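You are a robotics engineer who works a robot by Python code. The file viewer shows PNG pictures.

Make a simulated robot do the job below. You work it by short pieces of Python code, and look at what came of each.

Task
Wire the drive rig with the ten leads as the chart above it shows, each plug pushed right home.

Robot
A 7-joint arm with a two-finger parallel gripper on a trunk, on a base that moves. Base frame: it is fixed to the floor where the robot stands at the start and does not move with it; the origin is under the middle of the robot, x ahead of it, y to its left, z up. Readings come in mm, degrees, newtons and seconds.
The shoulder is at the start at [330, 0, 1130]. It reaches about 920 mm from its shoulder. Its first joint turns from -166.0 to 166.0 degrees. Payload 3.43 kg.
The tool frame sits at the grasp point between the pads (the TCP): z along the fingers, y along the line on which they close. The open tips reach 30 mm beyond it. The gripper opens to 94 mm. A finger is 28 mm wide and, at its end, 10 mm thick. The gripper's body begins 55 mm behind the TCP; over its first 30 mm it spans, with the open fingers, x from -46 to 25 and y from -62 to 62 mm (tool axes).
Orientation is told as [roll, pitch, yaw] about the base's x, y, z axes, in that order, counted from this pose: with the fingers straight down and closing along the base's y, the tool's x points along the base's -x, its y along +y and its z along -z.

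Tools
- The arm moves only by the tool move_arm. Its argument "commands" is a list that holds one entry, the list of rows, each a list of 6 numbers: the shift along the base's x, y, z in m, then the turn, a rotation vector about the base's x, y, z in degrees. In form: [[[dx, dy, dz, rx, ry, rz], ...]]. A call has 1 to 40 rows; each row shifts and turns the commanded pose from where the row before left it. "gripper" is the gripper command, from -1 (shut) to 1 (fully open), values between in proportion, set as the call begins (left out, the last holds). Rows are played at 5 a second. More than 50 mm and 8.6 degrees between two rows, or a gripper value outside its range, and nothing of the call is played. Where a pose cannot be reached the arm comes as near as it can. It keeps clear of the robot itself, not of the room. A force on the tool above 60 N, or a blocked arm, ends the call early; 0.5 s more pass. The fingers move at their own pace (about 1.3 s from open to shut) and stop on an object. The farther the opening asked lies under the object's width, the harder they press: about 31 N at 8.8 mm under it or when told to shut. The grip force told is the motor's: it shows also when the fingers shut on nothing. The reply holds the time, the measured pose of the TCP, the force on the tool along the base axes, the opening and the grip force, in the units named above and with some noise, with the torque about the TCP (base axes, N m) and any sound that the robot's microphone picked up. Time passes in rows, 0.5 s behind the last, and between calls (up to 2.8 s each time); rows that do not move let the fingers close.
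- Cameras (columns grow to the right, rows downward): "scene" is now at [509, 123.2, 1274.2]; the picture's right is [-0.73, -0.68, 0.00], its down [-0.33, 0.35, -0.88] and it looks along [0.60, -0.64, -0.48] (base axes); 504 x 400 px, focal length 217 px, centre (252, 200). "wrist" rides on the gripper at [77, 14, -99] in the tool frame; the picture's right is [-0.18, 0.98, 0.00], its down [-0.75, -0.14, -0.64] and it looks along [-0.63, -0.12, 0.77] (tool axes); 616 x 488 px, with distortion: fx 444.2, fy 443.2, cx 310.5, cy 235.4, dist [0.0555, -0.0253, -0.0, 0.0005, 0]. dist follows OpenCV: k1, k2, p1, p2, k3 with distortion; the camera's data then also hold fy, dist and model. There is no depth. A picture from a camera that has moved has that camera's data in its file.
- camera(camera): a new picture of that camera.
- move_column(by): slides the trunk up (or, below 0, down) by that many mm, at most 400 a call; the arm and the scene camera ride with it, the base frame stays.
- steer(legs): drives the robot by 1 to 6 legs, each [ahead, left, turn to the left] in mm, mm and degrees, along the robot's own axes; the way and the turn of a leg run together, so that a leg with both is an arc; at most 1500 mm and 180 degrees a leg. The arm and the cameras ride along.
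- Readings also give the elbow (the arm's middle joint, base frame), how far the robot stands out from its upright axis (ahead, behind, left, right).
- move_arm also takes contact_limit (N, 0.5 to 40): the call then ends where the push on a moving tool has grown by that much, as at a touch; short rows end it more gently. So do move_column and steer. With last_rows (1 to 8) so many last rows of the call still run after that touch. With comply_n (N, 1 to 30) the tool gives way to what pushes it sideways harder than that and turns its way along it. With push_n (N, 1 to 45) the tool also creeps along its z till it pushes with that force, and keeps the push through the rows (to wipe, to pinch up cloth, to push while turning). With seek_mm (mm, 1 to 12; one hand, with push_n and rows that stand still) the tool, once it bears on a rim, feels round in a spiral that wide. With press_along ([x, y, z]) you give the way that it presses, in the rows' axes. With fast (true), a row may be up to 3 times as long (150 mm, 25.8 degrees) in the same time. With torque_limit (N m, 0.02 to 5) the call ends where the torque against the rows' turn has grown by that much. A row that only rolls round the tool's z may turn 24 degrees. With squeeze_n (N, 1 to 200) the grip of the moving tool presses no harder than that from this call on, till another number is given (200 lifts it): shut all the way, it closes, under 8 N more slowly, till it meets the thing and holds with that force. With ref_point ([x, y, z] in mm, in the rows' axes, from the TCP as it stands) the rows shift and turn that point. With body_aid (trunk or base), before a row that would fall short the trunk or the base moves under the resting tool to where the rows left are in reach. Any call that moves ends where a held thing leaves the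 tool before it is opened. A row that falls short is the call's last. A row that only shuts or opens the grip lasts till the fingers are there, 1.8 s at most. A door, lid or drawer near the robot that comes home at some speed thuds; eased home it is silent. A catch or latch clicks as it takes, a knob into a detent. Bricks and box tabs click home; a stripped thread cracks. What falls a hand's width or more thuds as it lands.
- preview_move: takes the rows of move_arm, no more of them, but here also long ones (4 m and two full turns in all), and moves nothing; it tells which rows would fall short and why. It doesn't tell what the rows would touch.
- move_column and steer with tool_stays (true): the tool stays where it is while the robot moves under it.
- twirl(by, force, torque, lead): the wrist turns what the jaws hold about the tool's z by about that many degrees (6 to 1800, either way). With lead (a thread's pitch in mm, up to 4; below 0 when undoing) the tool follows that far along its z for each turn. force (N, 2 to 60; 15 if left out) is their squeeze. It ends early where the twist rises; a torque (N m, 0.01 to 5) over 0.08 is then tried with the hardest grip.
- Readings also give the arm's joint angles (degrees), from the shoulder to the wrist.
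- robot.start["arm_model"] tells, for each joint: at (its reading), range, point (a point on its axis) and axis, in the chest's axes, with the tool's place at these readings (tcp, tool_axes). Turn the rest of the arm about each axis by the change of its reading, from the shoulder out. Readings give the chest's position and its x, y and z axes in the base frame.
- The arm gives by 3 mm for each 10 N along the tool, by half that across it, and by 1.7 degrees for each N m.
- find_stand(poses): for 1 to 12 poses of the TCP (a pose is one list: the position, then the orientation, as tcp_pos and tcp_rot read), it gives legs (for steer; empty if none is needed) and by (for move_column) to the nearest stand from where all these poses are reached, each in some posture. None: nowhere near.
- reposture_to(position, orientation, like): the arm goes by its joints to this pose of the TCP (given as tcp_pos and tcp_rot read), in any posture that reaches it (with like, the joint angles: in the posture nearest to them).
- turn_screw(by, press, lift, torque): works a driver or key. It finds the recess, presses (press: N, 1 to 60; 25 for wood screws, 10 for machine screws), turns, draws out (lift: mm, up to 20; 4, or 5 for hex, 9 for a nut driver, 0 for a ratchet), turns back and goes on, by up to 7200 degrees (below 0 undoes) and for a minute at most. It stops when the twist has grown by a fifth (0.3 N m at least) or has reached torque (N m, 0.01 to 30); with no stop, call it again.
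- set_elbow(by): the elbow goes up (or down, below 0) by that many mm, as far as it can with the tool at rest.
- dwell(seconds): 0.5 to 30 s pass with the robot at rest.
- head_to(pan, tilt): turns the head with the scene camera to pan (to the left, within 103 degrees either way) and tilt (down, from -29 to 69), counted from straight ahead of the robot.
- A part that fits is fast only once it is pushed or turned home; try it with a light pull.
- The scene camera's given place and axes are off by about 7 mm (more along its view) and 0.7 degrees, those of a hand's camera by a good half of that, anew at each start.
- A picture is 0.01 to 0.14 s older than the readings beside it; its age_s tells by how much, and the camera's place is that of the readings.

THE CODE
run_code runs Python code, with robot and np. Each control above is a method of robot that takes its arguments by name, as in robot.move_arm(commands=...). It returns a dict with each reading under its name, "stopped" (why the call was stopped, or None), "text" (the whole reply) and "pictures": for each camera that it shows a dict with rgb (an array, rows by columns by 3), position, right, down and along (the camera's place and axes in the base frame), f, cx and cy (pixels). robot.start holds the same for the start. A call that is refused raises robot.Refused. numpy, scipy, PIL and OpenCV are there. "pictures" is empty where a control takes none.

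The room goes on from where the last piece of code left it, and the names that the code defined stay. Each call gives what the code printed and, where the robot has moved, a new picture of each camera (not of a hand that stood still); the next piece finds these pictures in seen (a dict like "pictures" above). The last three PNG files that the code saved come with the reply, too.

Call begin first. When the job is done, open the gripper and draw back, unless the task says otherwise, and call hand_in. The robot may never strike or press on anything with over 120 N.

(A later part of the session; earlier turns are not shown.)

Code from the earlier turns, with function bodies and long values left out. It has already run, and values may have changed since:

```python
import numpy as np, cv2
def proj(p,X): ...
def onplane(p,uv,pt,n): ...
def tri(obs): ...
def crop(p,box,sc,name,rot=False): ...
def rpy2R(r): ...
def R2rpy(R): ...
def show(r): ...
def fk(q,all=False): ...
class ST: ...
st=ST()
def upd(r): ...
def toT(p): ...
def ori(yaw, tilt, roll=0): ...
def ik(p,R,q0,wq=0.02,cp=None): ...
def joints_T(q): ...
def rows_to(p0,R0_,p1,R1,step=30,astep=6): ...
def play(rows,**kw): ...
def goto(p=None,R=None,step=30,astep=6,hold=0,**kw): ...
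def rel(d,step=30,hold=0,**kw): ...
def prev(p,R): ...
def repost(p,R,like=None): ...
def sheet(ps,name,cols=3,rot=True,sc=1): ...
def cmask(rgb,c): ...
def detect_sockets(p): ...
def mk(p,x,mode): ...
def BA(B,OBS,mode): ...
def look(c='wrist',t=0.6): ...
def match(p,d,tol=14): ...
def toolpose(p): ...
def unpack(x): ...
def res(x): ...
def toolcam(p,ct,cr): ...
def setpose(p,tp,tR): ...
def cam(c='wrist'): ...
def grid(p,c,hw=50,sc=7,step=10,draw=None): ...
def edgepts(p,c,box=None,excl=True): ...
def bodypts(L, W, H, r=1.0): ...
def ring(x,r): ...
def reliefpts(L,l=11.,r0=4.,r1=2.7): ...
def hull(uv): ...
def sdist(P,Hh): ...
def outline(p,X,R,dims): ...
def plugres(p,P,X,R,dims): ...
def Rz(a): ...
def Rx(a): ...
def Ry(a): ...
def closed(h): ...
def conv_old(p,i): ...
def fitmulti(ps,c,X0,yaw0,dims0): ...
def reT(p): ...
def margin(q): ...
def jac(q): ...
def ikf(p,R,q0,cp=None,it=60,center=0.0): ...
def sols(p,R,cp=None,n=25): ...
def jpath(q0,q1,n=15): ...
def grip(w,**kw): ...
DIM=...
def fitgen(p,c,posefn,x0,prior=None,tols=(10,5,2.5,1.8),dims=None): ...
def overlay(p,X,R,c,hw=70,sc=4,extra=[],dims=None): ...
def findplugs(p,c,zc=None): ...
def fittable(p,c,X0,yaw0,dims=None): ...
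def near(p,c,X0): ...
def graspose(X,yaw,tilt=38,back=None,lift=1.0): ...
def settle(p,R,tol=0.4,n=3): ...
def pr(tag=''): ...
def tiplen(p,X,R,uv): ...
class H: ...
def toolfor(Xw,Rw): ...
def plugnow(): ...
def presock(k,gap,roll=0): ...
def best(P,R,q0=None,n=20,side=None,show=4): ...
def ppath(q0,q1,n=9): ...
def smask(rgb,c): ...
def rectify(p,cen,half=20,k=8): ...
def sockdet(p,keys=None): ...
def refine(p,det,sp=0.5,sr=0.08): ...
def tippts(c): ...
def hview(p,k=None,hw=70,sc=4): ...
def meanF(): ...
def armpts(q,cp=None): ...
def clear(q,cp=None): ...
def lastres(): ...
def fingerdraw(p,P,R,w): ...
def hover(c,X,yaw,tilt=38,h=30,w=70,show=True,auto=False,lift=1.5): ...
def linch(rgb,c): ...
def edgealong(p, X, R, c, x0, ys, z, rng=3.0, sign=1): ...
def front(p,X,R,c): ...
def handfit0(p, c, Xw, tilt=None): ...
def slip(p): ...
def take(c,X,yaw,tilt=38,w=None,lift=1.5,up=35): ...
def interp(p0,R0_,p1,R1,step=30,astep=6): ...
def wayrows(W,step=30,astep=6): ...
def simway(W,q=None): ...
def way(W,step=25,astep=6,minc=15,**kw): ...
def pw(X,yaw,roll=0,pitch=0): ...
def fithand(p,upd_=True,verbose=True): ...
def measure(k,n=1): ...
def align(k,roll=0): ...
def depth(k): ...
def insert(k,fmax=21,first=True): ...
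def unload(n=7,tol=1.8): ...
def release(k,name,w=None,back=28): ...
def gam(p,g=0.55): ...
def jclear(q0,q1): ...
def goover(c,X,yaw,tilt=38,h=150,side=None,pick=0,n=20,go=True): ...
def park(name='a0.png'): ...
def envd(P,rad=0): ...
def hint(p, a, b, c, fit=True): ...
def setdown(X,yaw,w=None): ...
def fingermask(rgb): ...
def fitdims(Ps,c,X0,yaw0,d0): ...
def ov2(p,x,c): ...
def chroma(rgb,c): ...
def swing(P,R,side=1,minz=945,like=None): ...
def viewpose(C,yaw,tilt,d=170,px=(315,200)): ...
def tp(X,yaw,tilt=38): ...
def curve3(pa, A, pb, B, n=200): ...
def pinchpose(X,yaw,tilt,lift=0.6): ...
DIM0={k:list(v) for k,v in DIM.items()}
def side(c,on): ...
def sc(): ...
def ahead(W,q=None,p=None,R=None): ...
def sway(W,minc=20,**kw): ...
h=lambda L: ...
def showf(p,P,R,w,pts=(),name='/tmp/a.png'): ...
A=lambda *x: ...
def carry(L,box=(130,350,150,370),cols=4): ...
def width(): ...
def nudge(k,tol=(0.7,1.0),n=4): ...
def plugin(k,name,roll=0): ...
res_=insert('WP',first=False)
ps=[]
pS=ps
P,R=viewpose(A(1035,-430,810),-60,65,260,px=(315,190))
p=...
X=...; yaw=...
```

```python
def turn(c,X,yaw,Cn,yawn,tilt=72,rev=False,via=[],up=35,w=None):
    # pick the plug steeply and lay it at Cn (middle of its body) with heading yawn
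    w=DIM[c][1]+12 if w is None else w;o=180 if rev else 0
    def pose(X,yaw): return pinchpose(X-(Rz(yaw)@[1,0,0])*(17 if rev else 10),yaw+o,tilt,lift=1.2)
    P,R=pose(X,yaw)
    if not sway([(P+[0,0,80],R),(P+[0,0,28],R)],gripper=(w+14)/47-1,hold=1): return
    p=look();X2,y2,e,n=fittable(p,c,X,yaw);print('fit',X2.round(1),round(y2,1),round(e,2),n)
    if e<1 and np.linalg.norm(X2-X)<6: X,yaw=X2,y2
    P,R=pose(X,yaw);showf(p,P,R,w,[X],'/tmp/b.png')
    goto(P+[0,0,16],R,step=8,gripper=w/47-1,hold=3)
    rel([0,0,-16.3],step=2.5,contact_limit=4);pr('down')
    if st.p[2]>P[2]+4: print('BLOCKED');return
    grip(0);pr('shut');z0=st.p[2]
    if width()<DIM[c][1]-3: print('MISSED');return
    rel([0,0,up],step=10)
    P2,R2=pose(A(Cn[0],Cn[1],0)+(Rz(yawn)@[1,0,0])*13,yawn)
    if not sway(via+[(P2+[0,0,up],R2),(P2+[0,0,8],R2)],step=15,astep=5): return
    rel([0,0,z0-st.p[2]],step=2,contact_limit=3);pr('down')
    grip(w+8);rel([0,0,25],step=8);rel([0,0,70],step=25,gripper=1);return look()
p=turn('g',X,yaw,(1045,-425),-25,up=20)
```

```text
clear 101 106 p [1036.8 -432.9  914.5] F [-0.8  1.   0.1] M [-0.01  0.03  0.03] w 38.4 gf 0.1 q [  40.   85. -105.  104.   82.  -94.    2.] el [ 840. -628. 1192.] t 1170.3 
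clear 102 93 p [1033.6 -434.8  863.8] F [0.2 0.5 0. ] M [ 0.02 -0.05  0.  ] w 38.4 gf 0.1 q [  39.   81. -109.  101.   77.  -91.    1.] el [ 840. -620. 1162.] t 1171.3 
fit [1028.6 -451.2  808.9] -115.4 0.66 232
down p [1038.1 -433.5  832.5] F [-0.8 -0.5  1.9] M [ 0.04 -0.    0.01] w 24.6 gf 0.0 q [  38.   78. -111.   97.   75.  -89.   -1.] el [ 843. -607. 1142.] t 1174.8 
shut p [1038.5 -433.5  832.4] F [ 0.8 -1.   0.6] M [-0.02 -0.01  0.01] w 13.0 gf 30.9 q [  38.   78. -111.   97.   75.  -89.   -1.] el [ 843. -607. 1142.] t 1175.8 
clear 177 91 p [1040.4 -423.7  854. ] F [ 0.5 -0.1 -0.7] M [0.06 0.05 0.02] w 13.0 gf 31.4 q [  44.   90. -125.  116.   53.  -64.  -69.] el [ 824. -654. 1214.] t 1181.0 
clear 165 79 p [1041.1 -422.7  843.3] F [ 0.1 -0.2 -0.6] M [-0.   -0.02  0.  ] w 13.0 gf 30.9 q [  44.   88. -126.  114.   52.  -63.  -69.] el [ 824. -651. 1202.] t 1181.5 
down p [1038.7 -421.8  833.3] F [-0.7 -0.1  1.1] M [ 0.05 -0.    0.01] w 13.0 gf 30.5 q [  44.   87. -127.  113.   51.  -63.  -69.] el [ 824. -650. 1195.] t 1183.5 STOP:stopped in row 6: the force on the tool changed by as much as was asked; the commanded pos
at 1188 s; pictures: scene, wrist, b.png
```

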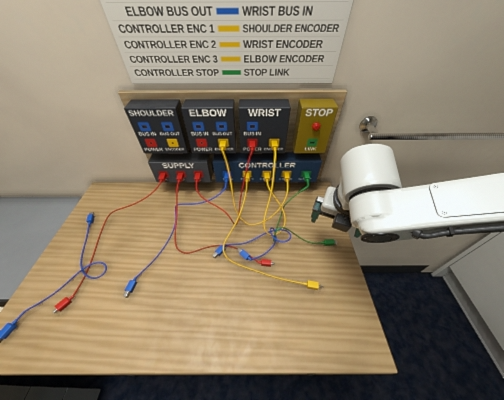

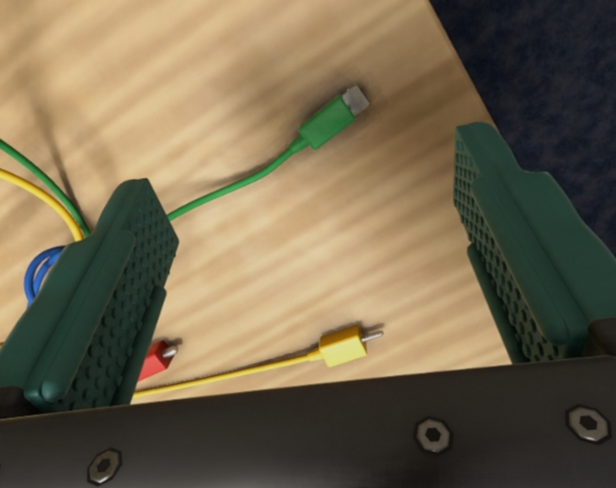

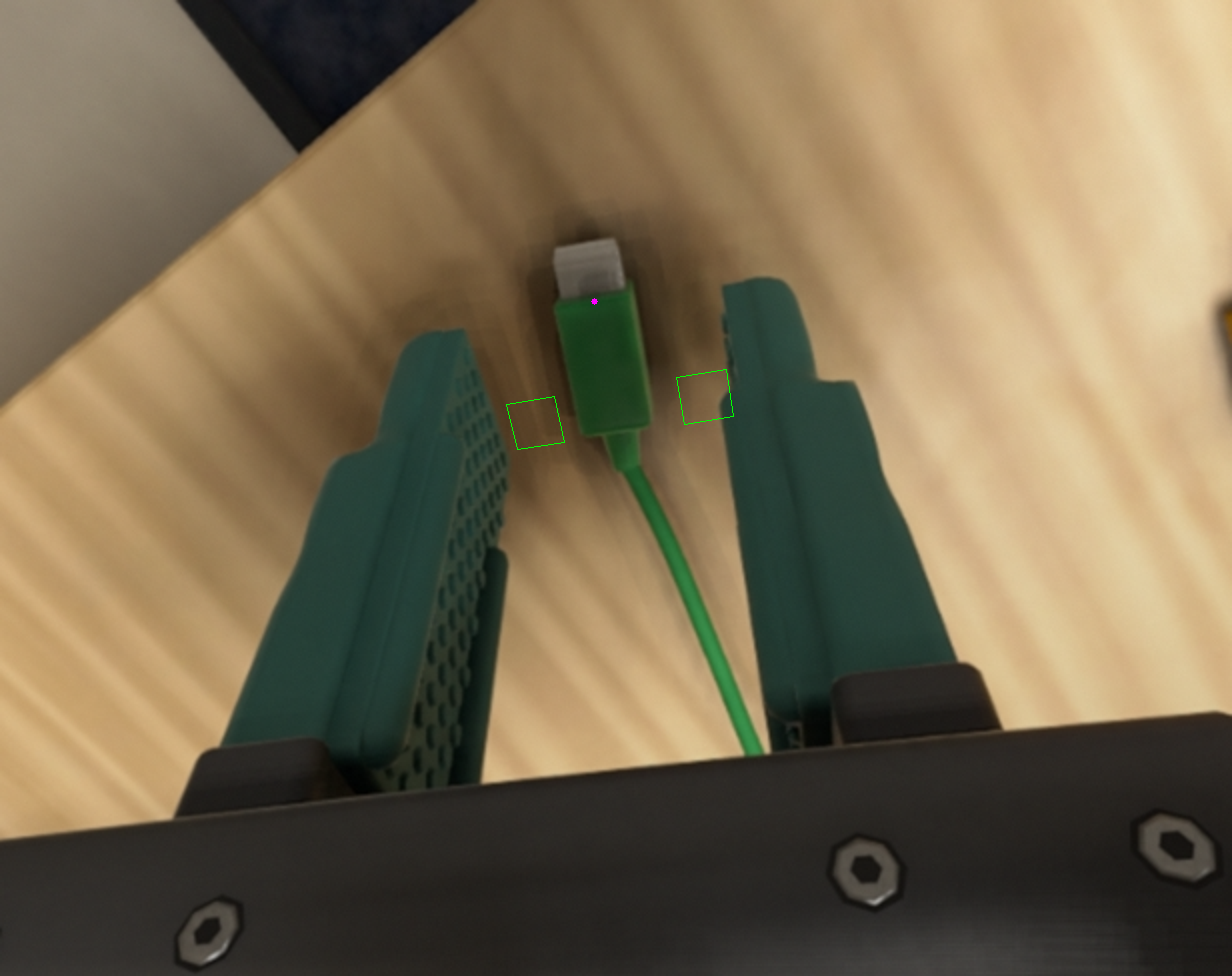

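```python
X,yaw=hint(p,(305,141),(348,107),'g')
Pg,Rg=graspose(X,yaw,44)[:2]
W=[(st.p+[0,0,40],st.R),(Pg+[0,0,110],Rg)]
print(ahead(W+[(Pg,Rg)]))
if sway(W): r_=hover('g',X,yaw,44,h=35,w=44)
```

```text
hint [1050.6 -446.3  808.9] -86.7 26.5
fit [1050.5 -446.2  808.9] -87.3 0.4 239
(array([108.58,  36.63]), array([  19.48,   82.89, -127.12,   91.29,   69.61,  -98.34,  -11.79]))
clear 193 125 p [1038.3 -420.6  968.3] F [ 0.1  0.8 -0.2] M [0. 0. 0.] w 94.0 gf 0.1 q [  48.  101. -115.  124.   66.  -68.  -72.] el [ 807. -664. 1292.] t 1188.4 
clear 113 109 p [1050.3 -412.9  942.3] F [-0.4 -0.3  0.2] M [ 0.04 -0.01  0.03] w 94.0 gf 0.1 q [  23.   97. -121.  103.   80. -103.  -12.] el [ 888. -528. 1252.] t 1191.4 
plug [1050.6 -446.7  808.9] -86.9 0.35 244
at 1193 s; pictures: scene, wrist, a0.png
```

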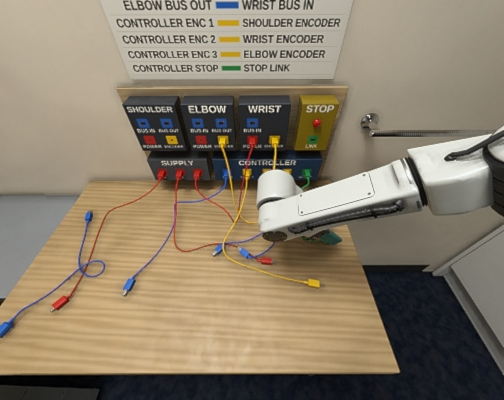

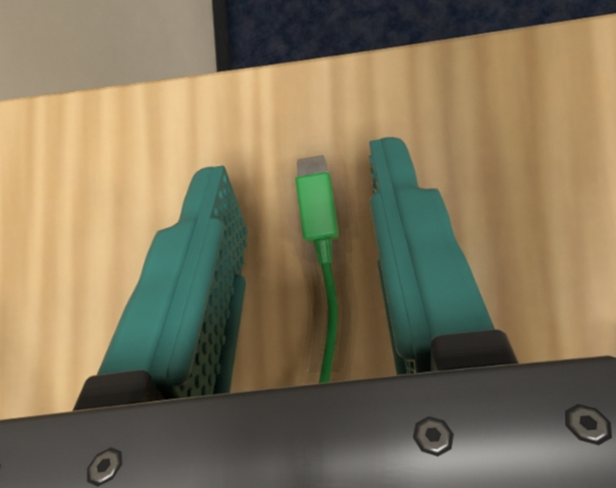

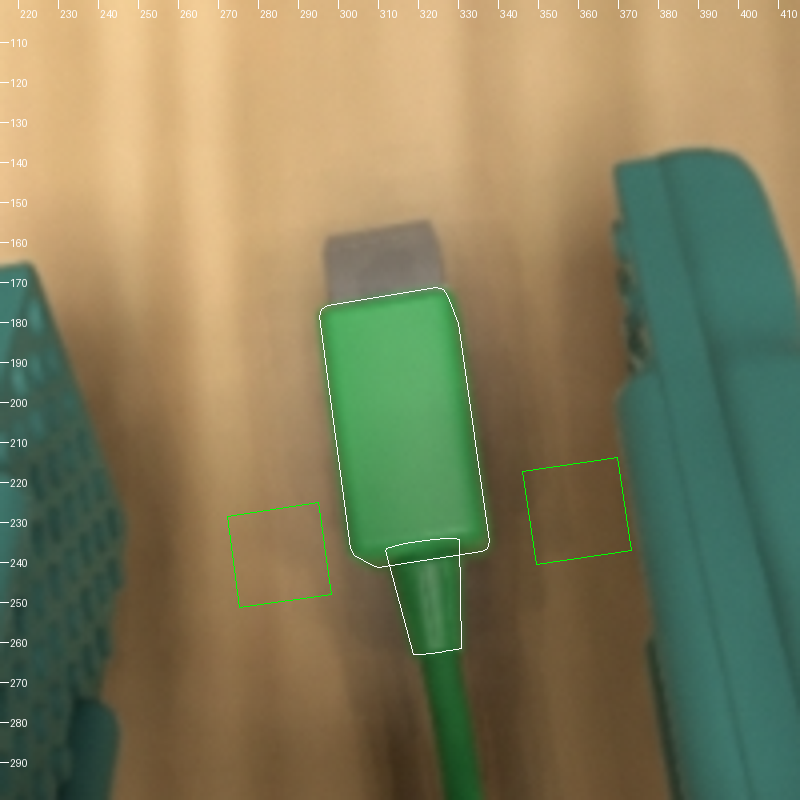

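```python
_,X,yaw=H.last
r_=take('g',X,yaw,42);print(H.X.round(1),width())
import shutil
if 11<width()<15:
    carry([([1060,-435,900],-75),([1090,-410,970],-40),([1140,-390,1003],-10),([1195,-383,1004],0)],box=(130,330,190,390))
```

```text
plug [1048.8 -446.   808.9] -86.7 0.43 195
down p [1049.2 -413.3  831.5] F [-0.1 -0.1 -0.2] M [0.01 0.03 0.  ] w 21.8 gf 0.1 q [  17.   84. -130.   91.   71.  -98.  -11.] el [ 893. -496. 1176.] t 1198.0 
shut p [1049.6 -413.2  831.7] F [ 0.5 -0.4  0. ] M [ 0.02 -0.   -0.02] w 12.8 gf 31.2 q [  17.   84. -130.   91.   71.  -98.  -11.] el [ 893. -496. 1176.] t 1200.0 
in hand [ 5.78 -0.35 40.46] edge 60
slip 0.0 [ 5.8 -0.4 40.5] 12.8
clear 141 121 p [1049.3 -399.8  921.1] F [ 0.2 -0.  -0.3] M [ 0.    0.   -0.03] w 12.8 gf 31.2 q [  21.   94. -127.  105.   69. -100.  -15.] el [ 893. -518. 1242.] t 1202.9 
clear 222 133 p [1064.8 -389.4  994.3] F [-0.   0.3 -0.8] M [-0.02  0.    0.  ] w 12.8 gf 31.2 q [  31.  104. -126.  124.   48.  -89.  -37.] el [ 864. -575. 1307.] t 1205.0 
clear 224 136 p [1107.2 -384.2 1024.5] F [ 0.5 -0.2  0.5] M [-0.02  0.    0.  ] w 12.8 gf 30.9 q [  42.  105. -123.  123.   30.  -66.  -62.] el [ 828. -631. 1312.] t 1206.6 
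clear 178 88 p [1160.1 -384.3 1026.3] F [-1.4  0.3  0. ] M [-0.02 -0.01  0.  ] w 12.8 gf 31.4 q [  42.  105. -124.  113.   30.  -51.  -73.] el [ 828. -634. 1312.] t 1207.7
at 1208 s; pictures: scene, wrist, a0.png, a.png
```

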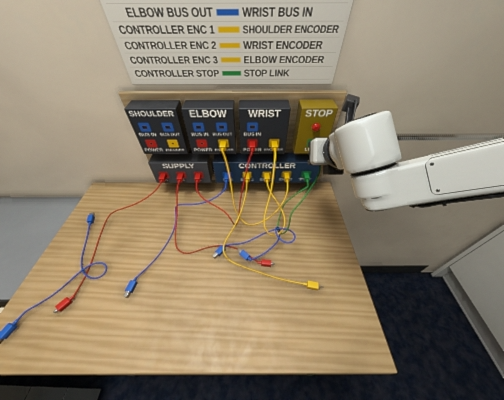

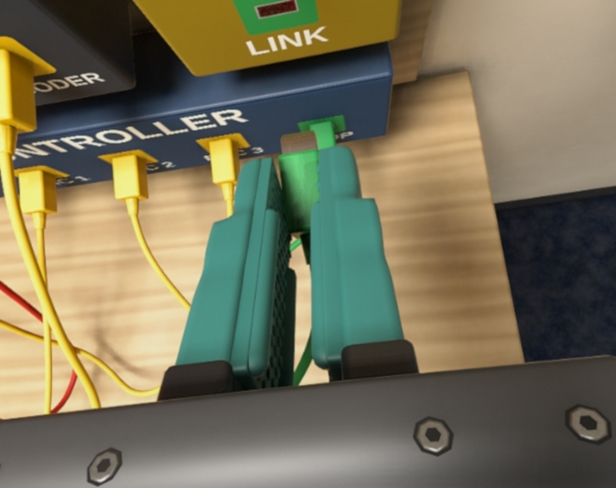

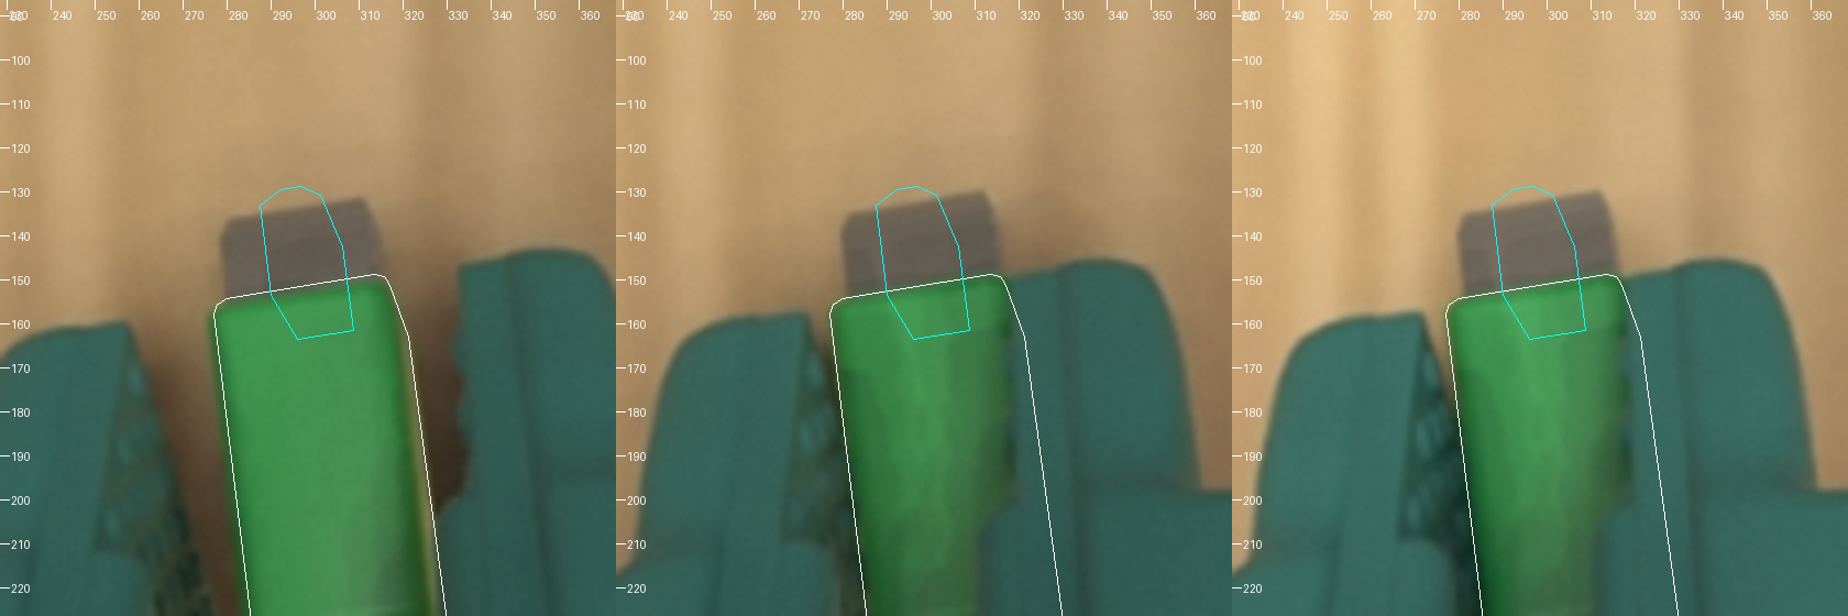

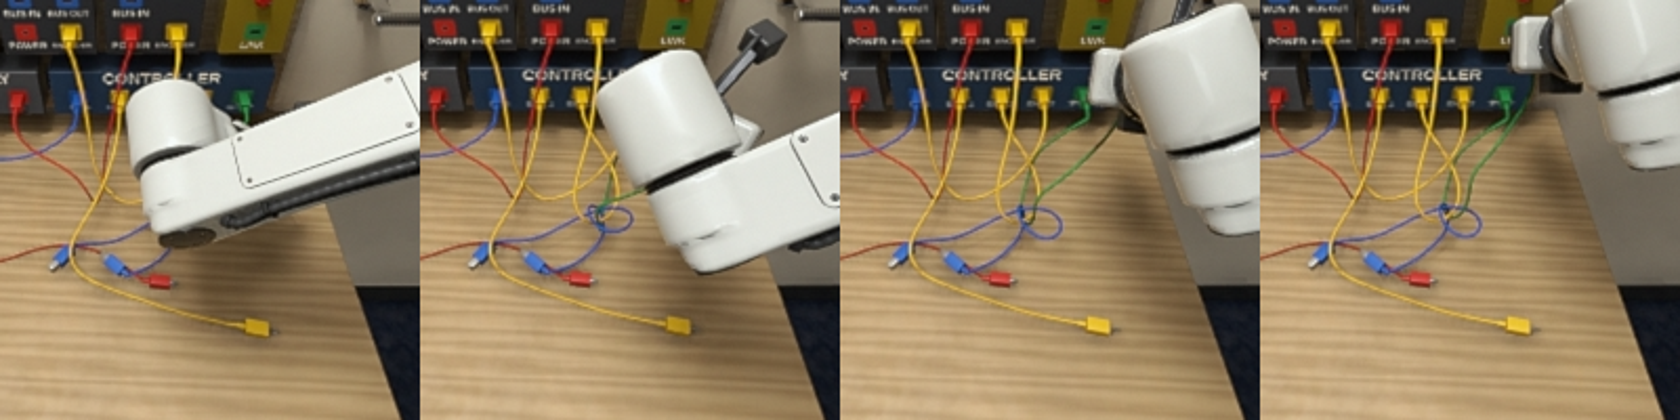

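```python
ok=align('LK',0);print(ok)
p,d,_=measure('LK')
crop(p,(255,95,345,175),11,'/tmp/b.png')
```

```text
clear 146 58 p [1196.5 -383.9 1026.2] F [ 0.5  0.3 -0.4] M [0.02 0.01 0.01] w 12.8 gf 31.4 q [  39.  104. -124.  106.   33.  -47.  -76.] el [ 842. -621. 1307.] t 1208.8 
slip 0.0 seen {'LK': [-0.5, 0.0]} corr [-0.02  0.43  0.03] tip-sock [-11.32   0.07  -0.11] ypr [0.5 0.1 0.4]
slip 0.0 seen {'LK': [-0.6, 1.2]} corr [-0.48  0.42 -0.13] tip-sock [-11.12   0.02   0.6 ] ypr [-0.1  0.1 -0.2]
slip 0.0 seen {'LK': [0.9, -1.1]} corr [ 0.42 -0.72  0.1 ] tip-sock [-8.79 -0.15  1.31] ypr [-0.1 -0.4 -0.1]
clear [144.  57.] [ 0.05  0.12 -0.57]
False
slip 0.05 seen {'LK': [0.9, -1.0]} corr [ 0.41 -0.74  0.1 ] tip-sock [-8.79 -0.17  1.41] ypr [-0.1 -0.4 -0.1]
at 1213 s; pictures: scene, wrist, a0.png, b.png
```

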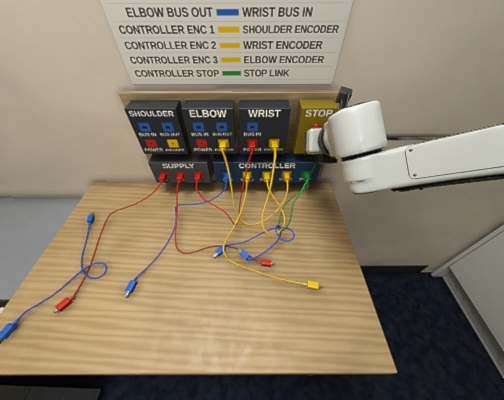

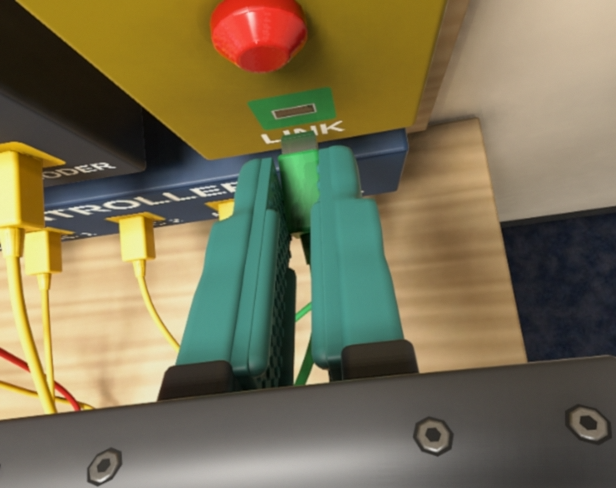

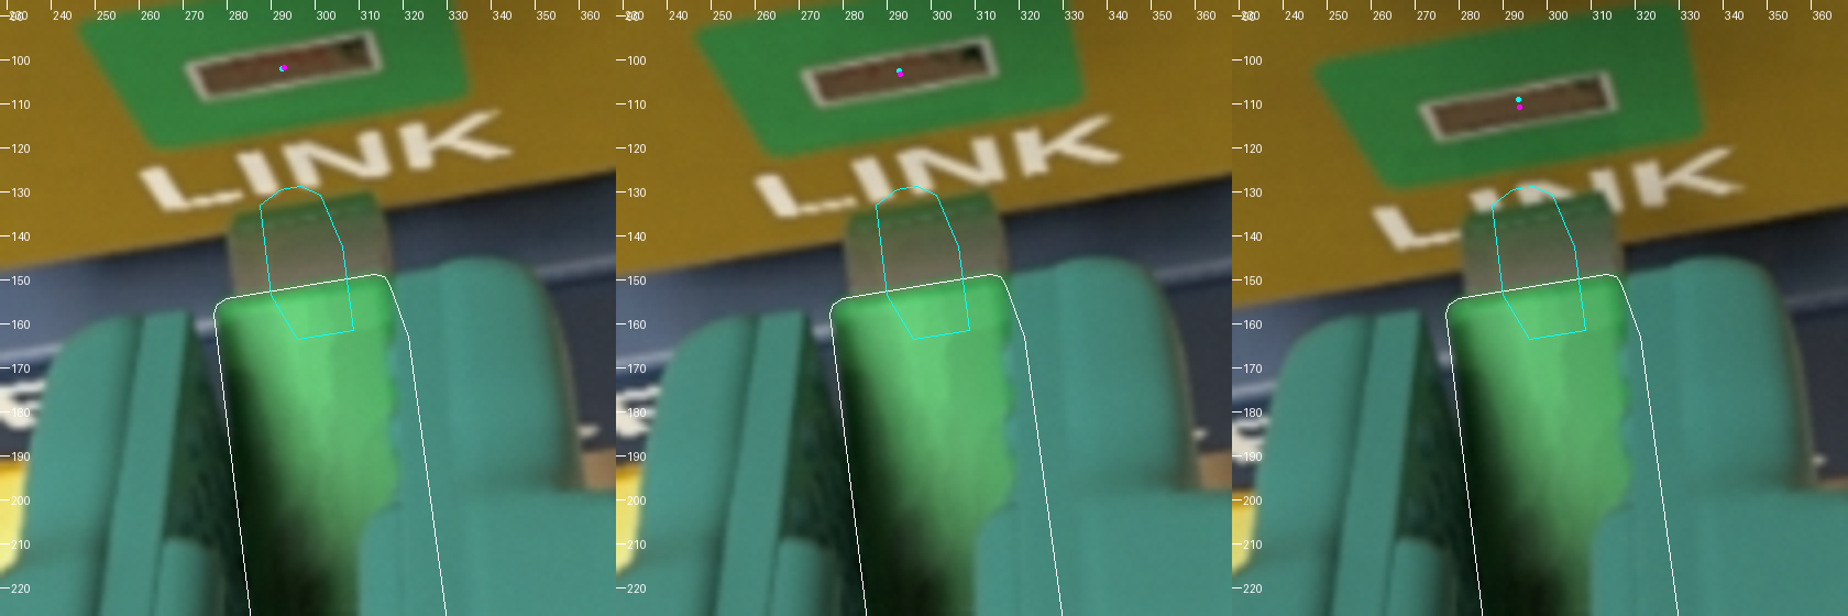

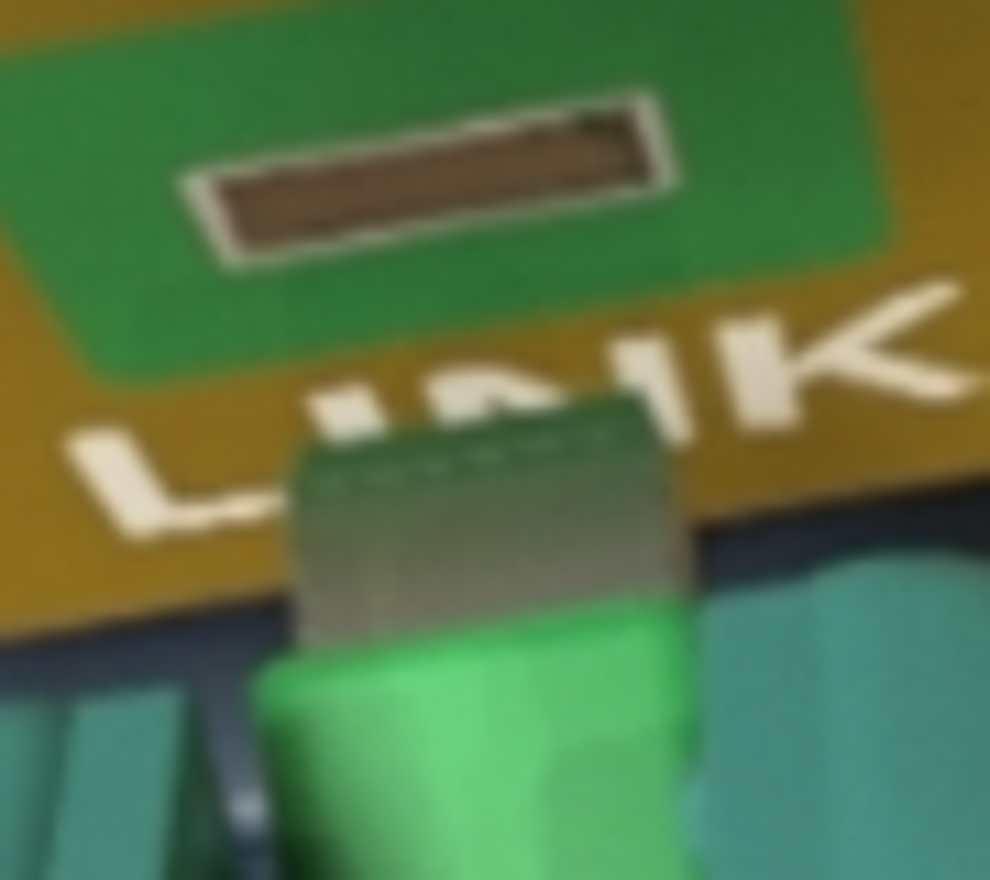

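```python
rel([5.5,0,-0.8],step=3,hold=1)
ok=nudge('LK',tol=(0.5,0.8));p=cam();crop(p,(255,95,345,175),11,'/tmp/b.png')
if ok:
    res_=insert('LK');print(res_)
    if res_=='home': release('LK','G')
```

```text
slip 0.0 seen {} corr [0. 0. 0.] tip-sock [-2.53  0.   -0.61] ypr [-0.  -0.4 -0.1]
   [2.9 0.  1.3] [-7.7 -1.   3. ]  
rim
at 1216 s; pictures: scene, wrist, b.png
```

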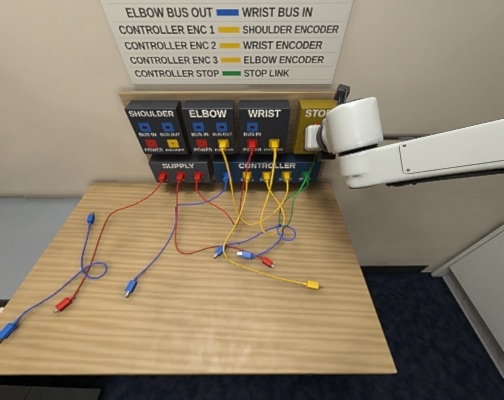

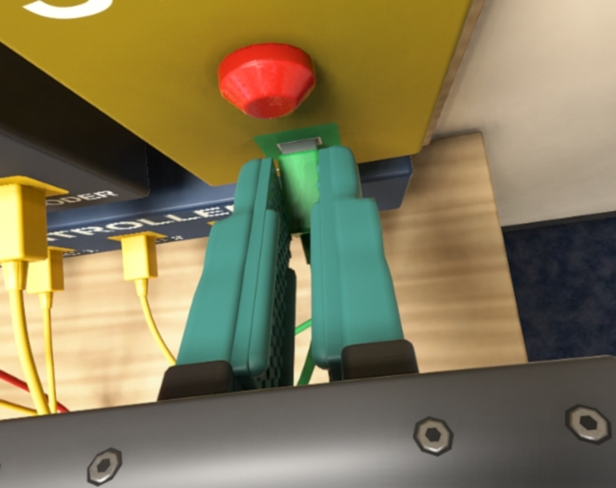

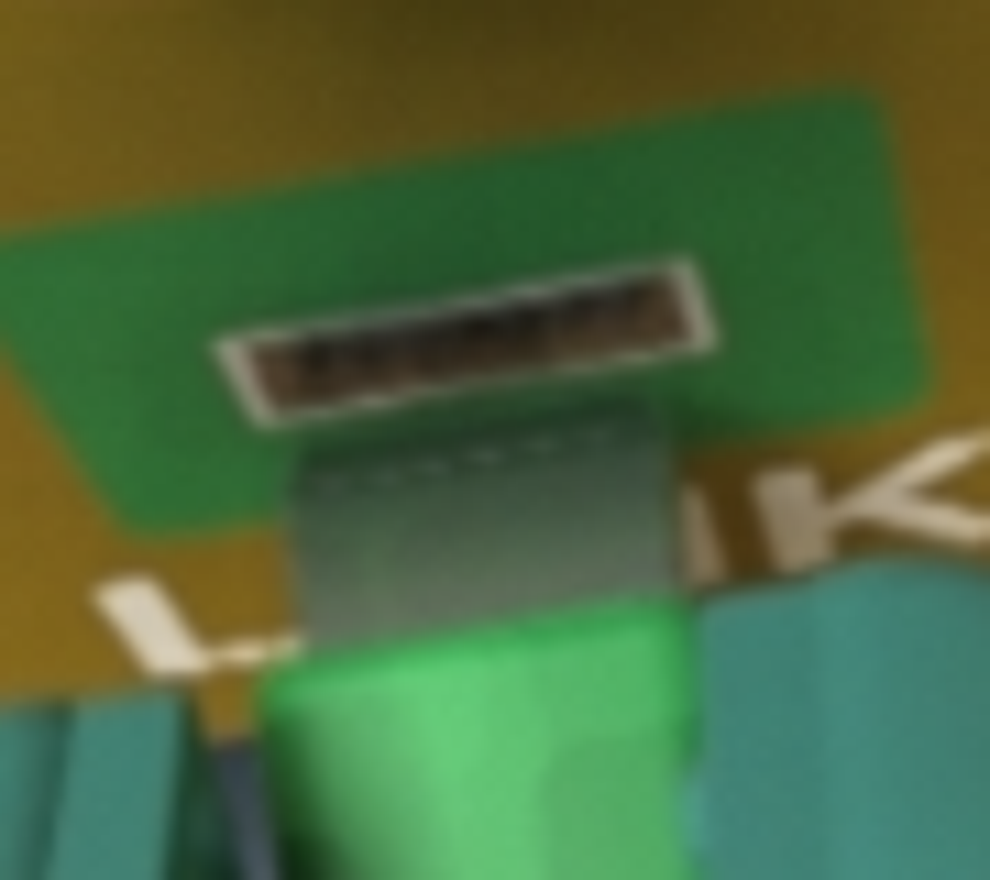

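```python
p=look();print(meanF());crop(p,(255,105,345,185),11,'/tmp/b.png')
```

```text
[-7.43 -1.33  2.87]
at 1217 s; pictures: scene, wrist, b.png
```

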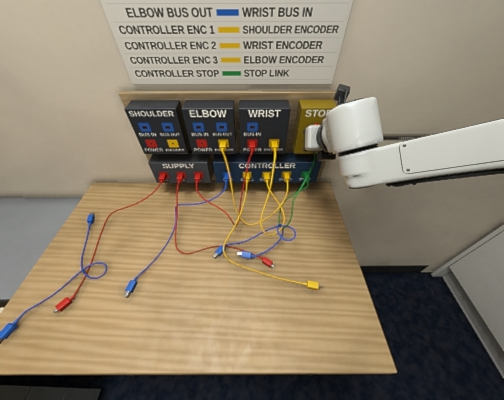

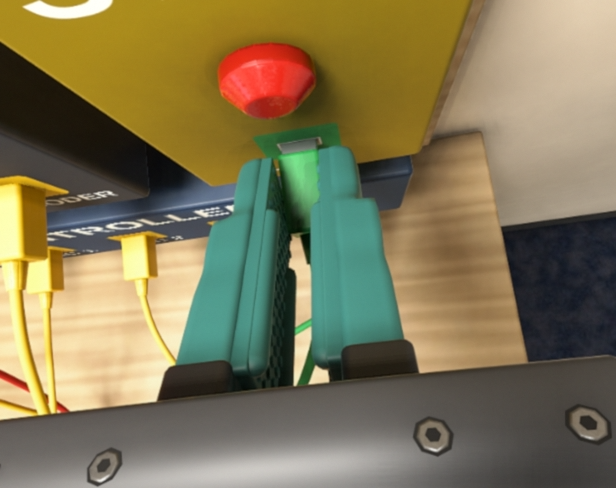

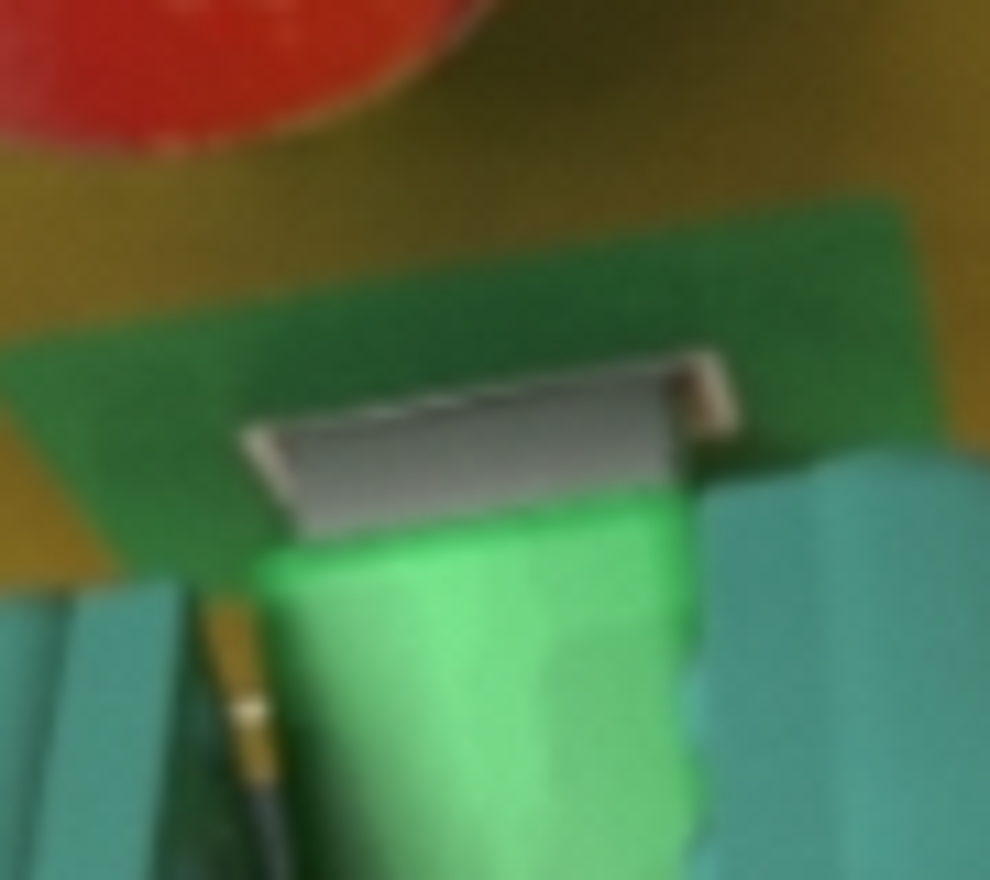

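```python
res_=insert('LK',first=False);print(res_)
if res_=='home': release('LK','G')
```

```text
[4.1 0.1 1.4] [-10.4  -0.9   3. ]  
   [4.4 0.  1.4] [-11.3  -0.7   1.8]  
   [6.8 0.1 0.8] [-9.3 -0.3  1.3]  
   [8.4 0.5 1.8] [-9.5 -0.2  1.8] snap 
   [8.6 0.4 1.9] [-13.9  -0.2   1.9]  
   [ 9.1 -0.3  0.2] [-16.7  -1.8   0.3]  
home
unloaded [-1.3 -0.   0.4]
slip 0.15 seen {} corr [0. 0. 0.] tip-sock [ 8.03 -0.23  0.74] ypr [-0.1 -0.4 -0.2]
body front to plate -0.37
 p [1196.9 -383.1 1050.5] F [ 0.2  0.2 -0.7] M [ 0.01  0.   -0.01] w 23.5 gf 0.0 q [  39.  106. -122.  107.   36.  -48.  -78.] el [ 835. -621. 1318.] t 1228.9
at 1229 s; pictures: scene, wrist, a1.png
```

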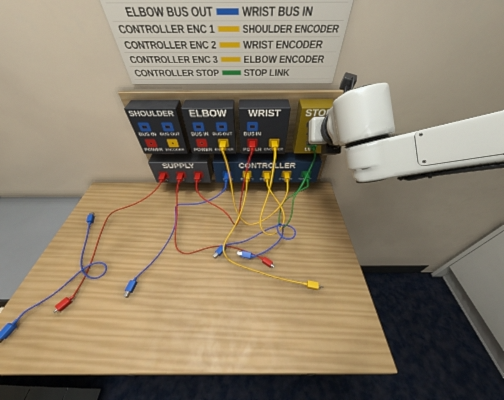

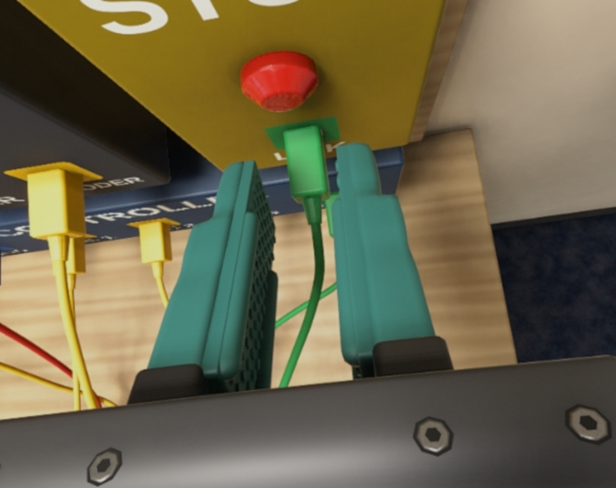

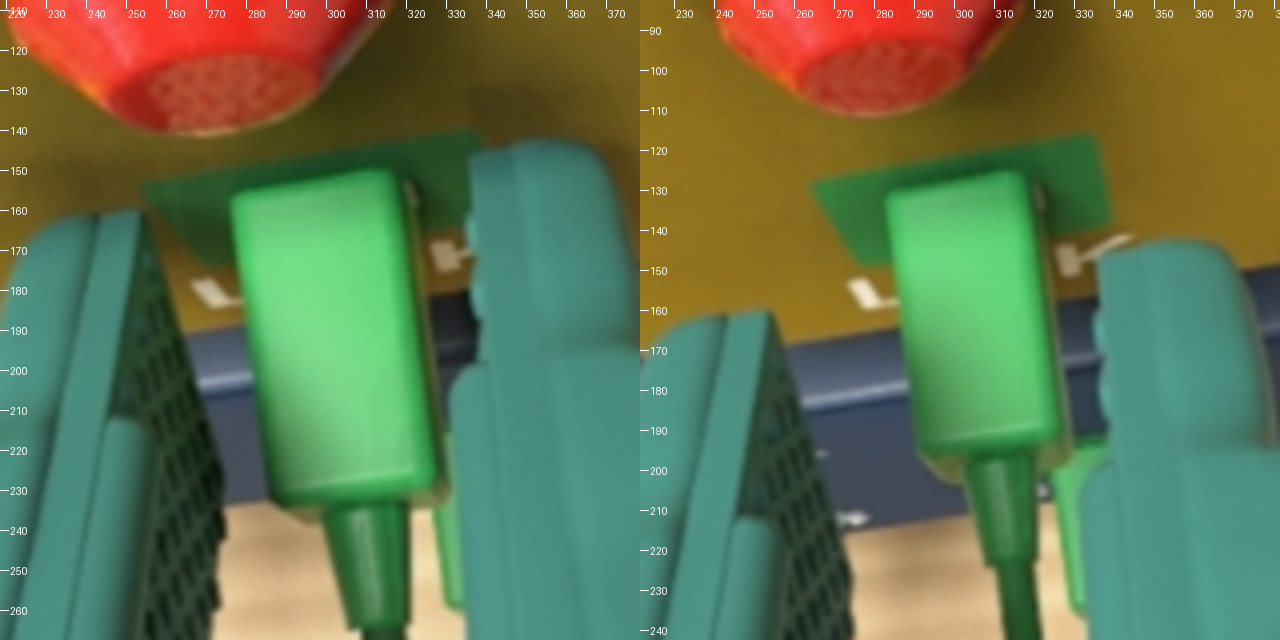

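```python
sway([(st.p+[-60,0,40],st.R),(A(1020,-380,1080),ori(0,50))],gripper=1)
print(st.cp)
upd(robot.steer(legs=[[0,250,0]]));pr();print(st.cp,st.r['text'][-400:])
s=look('scene');p=cam()
```

```text
clear 227 138 p [1137.2 -382.2 1089.5] F [ 0.2 -0.7 -1.1] M [ 0.02 -0.    0.04] w 93.8 gf 0.0 q [  46.  110. -115.  121.   37.  -55.  -77.] el [ 804. -649. 1344.] t 1230.3 
clear 313 220 p [1021.1 -381.3 1079.9] F [ 0.7  0.1 -0.2] M [ 0.03  0.   -0.03] w 93.8 gf 0.1 q [  55.  108. -108.  141.   44.  -67.  -78.] el [ 770. -686. 1338.] t 1231.8 
[ 533.14 -418.55 1234.7 ]
 p [1017.3 -132.8 1079.6] F [-0.1 -0.   0. ] M [ 0.01 -0.02  0.05] w 93.8 gf 0.1 q [  55.  108. -108.  140.   45.  -67.  -78.] el [ 768. -436. 1339.] t 1233.6 
[ 531.91 -170.57 1235.  ] 
grip_force: 0.1
joint angles: [54.8, 108.1, -108.0, 140.5, 44.6, -67.1, -77.7]
elbow: [570.1, -674.7, 1339.2]
trunk travel left (down, up): [-430.0, 180.0]
robot x, y, heading: [127.0, -231.4, -19.2]
stands out: [847.0, 450.0, 337.0, 350.0]
chest position: [440.1, -344.0, 1235.0]
chest axes: [[0.9424, -0.3346, -0.0002], [0.3346, 0.9424, 0.0002], [0.0001, -0.0002, 1.0]]
head pan, tilt: [0.1, 48.1]
at 1234 s; pictures: scene, wrist
```

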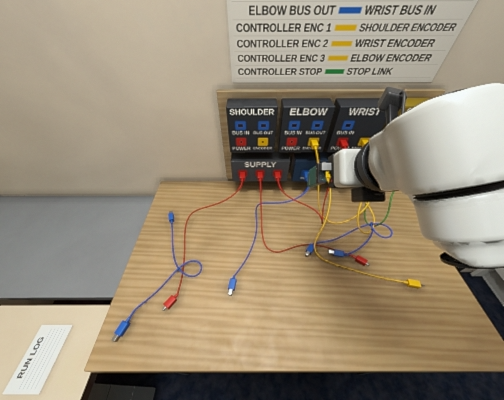

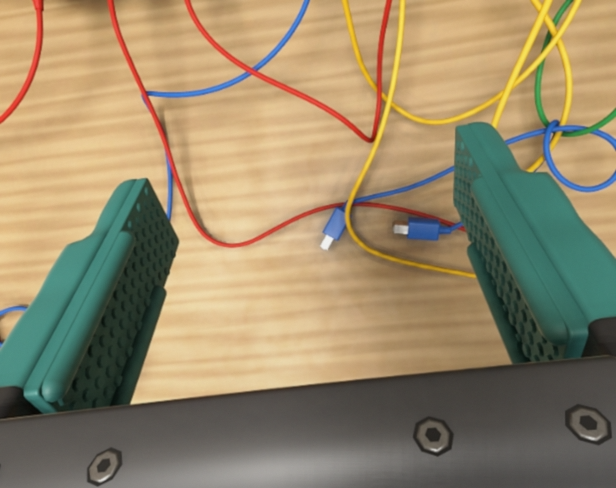

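```python
X=A(931,-371,807.8);yaw=-83
Pg,Rg=graspose(X,yaw,40)[:2]
W=[(A(980,-250,1040),ori(-40,50)),(Pg+[0,0,110],Rg)]
print(ahead(W+[(Pg,Rg)]))
if sway(W):
    r_=hover('y',X,yaw,40,h=35,w=44)
```

```text
(array([104.34,  30.73]), array([  50.24,   83.22, -137.82,  119.34,   45.24, -103.4 ,  -10.54]))
clear 308 219 p [ 979.2 -250.1 1040.2] F [-0.3  0.8  0.1] M [-0.01  0.01  0.02] w 93.8 gf 0.1 q [  59.  104. -113.  142.   48.  -90.  -49.] el [ 749. -460. 1312.] t 1236.1 
clear 214 141 p [ 928.4 -338.   941.3] F [0.1 0.1 0.7] M [ 0.   -0.03  0.02] w 93.8 gf 0.0 q [  52.   98. -129.  132.   58. -105.  -11.] el [ 783. -443. 1258.] t 1238.2 
plug [ 927.7 -377.9  807.8] -101.3 0.5 261
at 1240 s; pictures: scene, wrist, a0.png
```

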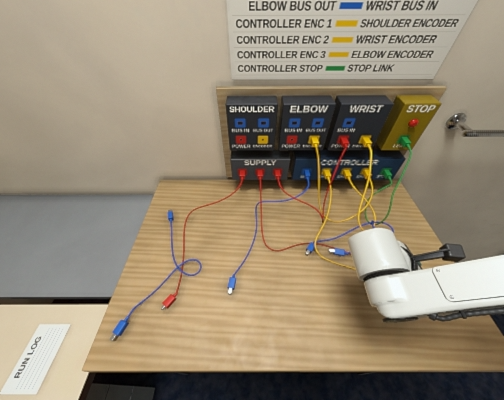

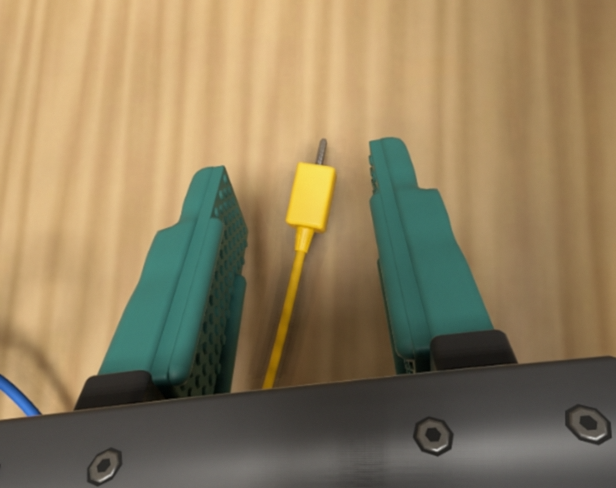

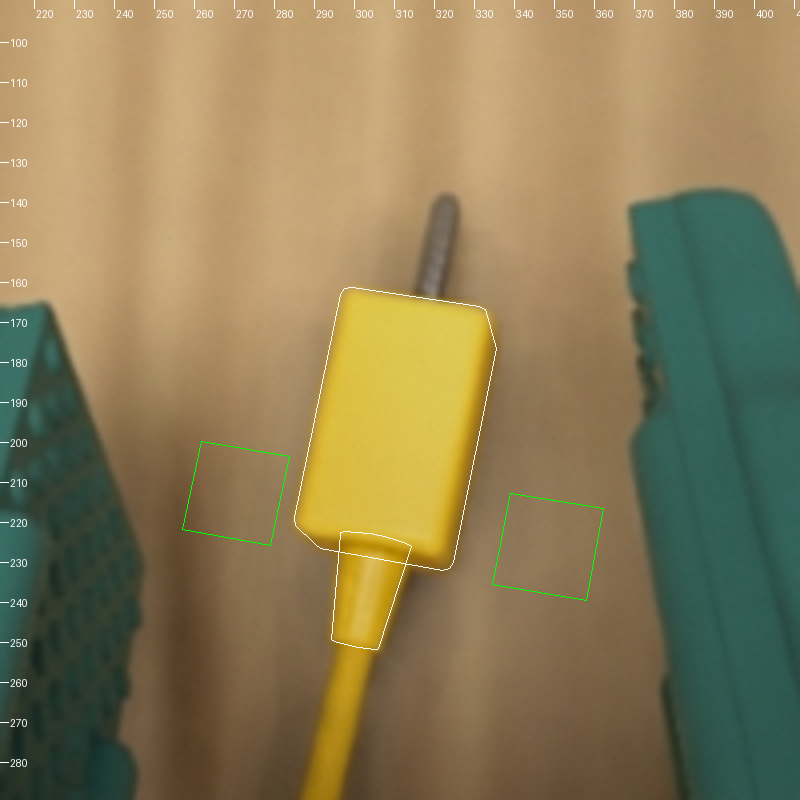

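```python
_,X,yaw=H.last
r_=take('y',X,yaw,40);print(H.X.round(1),width())
if 13<width()<17:
    carry([([930,-350,960],-95),([940,-200,1100],-60),([1020,-30,1110],-20),([1130,2,1050],0),([1190,2,1006],0)],box=(130,330,190,430),cols=3)
```

```text
plug [ 927.5 -378.4  807.8] -101.4 0.42 230
down p [ 935.6 -345.5  832. ] F [ 0.   0.5 -0.4] M [-0.02  0.02  0.01] w 24.5 gf 0.0 q [  48.   83. -131.  111.   62. -105.   -3.] el [ 801. -422. 1159.] t 1245.3 
shut p [ 936.  -345.3  832.3] F [-0.  -0.4  2.1] M [ 0.02  0.05 -0.02] w 14.6 gf 30.2 q [  48.   83. -131.  111.   62. -105.   -3.] el [ 802. -420. 1159.] t 1247.3 
in hand [ 3.33 -0.35 41.88] edge 99
slip -0.05 [ 3.3 -0.4 41.9] 14.6
clear 218 181 p [ 929.5 -315.9  983.3] F [0.2 0.2 1. ] M [-0.02 -0.01 -0.01] w 14.6 gf 31.3 q [  46.  106. -123.  129.   79. -104.   -3.] el [ 808. -404. 1307.] t 1250.9 
clear 352 286 p [ 925.4 -171.1 1123.5] F [-0.3 -0.3  0.6] M [-0.04  0.01  0.01] w 14.6 gf 31.2 q [  39.  119. -102.  146.   84. -108.  -16.] el [ 811. -346. 1401.] t 1254.0 
clear 328 270 p [ 988.8  -16.9 1133.6] F [ 0.2 -0.7 -1. ] M [0.   0.   0.02] w 14.6 gf 30.9 q [  27.  113. -102.  139.   59.  -99.  -46.] el [ 857. -290. 1366.] t 1256.3 
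clear 261 173 p [1093.8    2.2 1075.3] F [ 0.7  0.8 -0.4] M [-0.01  0.02 -0.03] w 14.6 gf 31.1 q [  30.  103. -111.  123.   38.  -75.  -70.] el [ 865. -321. 1296.] t 1258.1 
clear 190 99 p [1155.3    0.9 1030.9] F [ 0.3  0.1 -0.3] M [ 0.   -0.01 -0.02] w 14.6 gf 30.7 q [  27.   97. -116.  109.   33.  -67.  -74.] el [ 879. -306. 1261.] t 1259.3
at 1259 s; pictures: scene, wrist, a0.png, a.png
```

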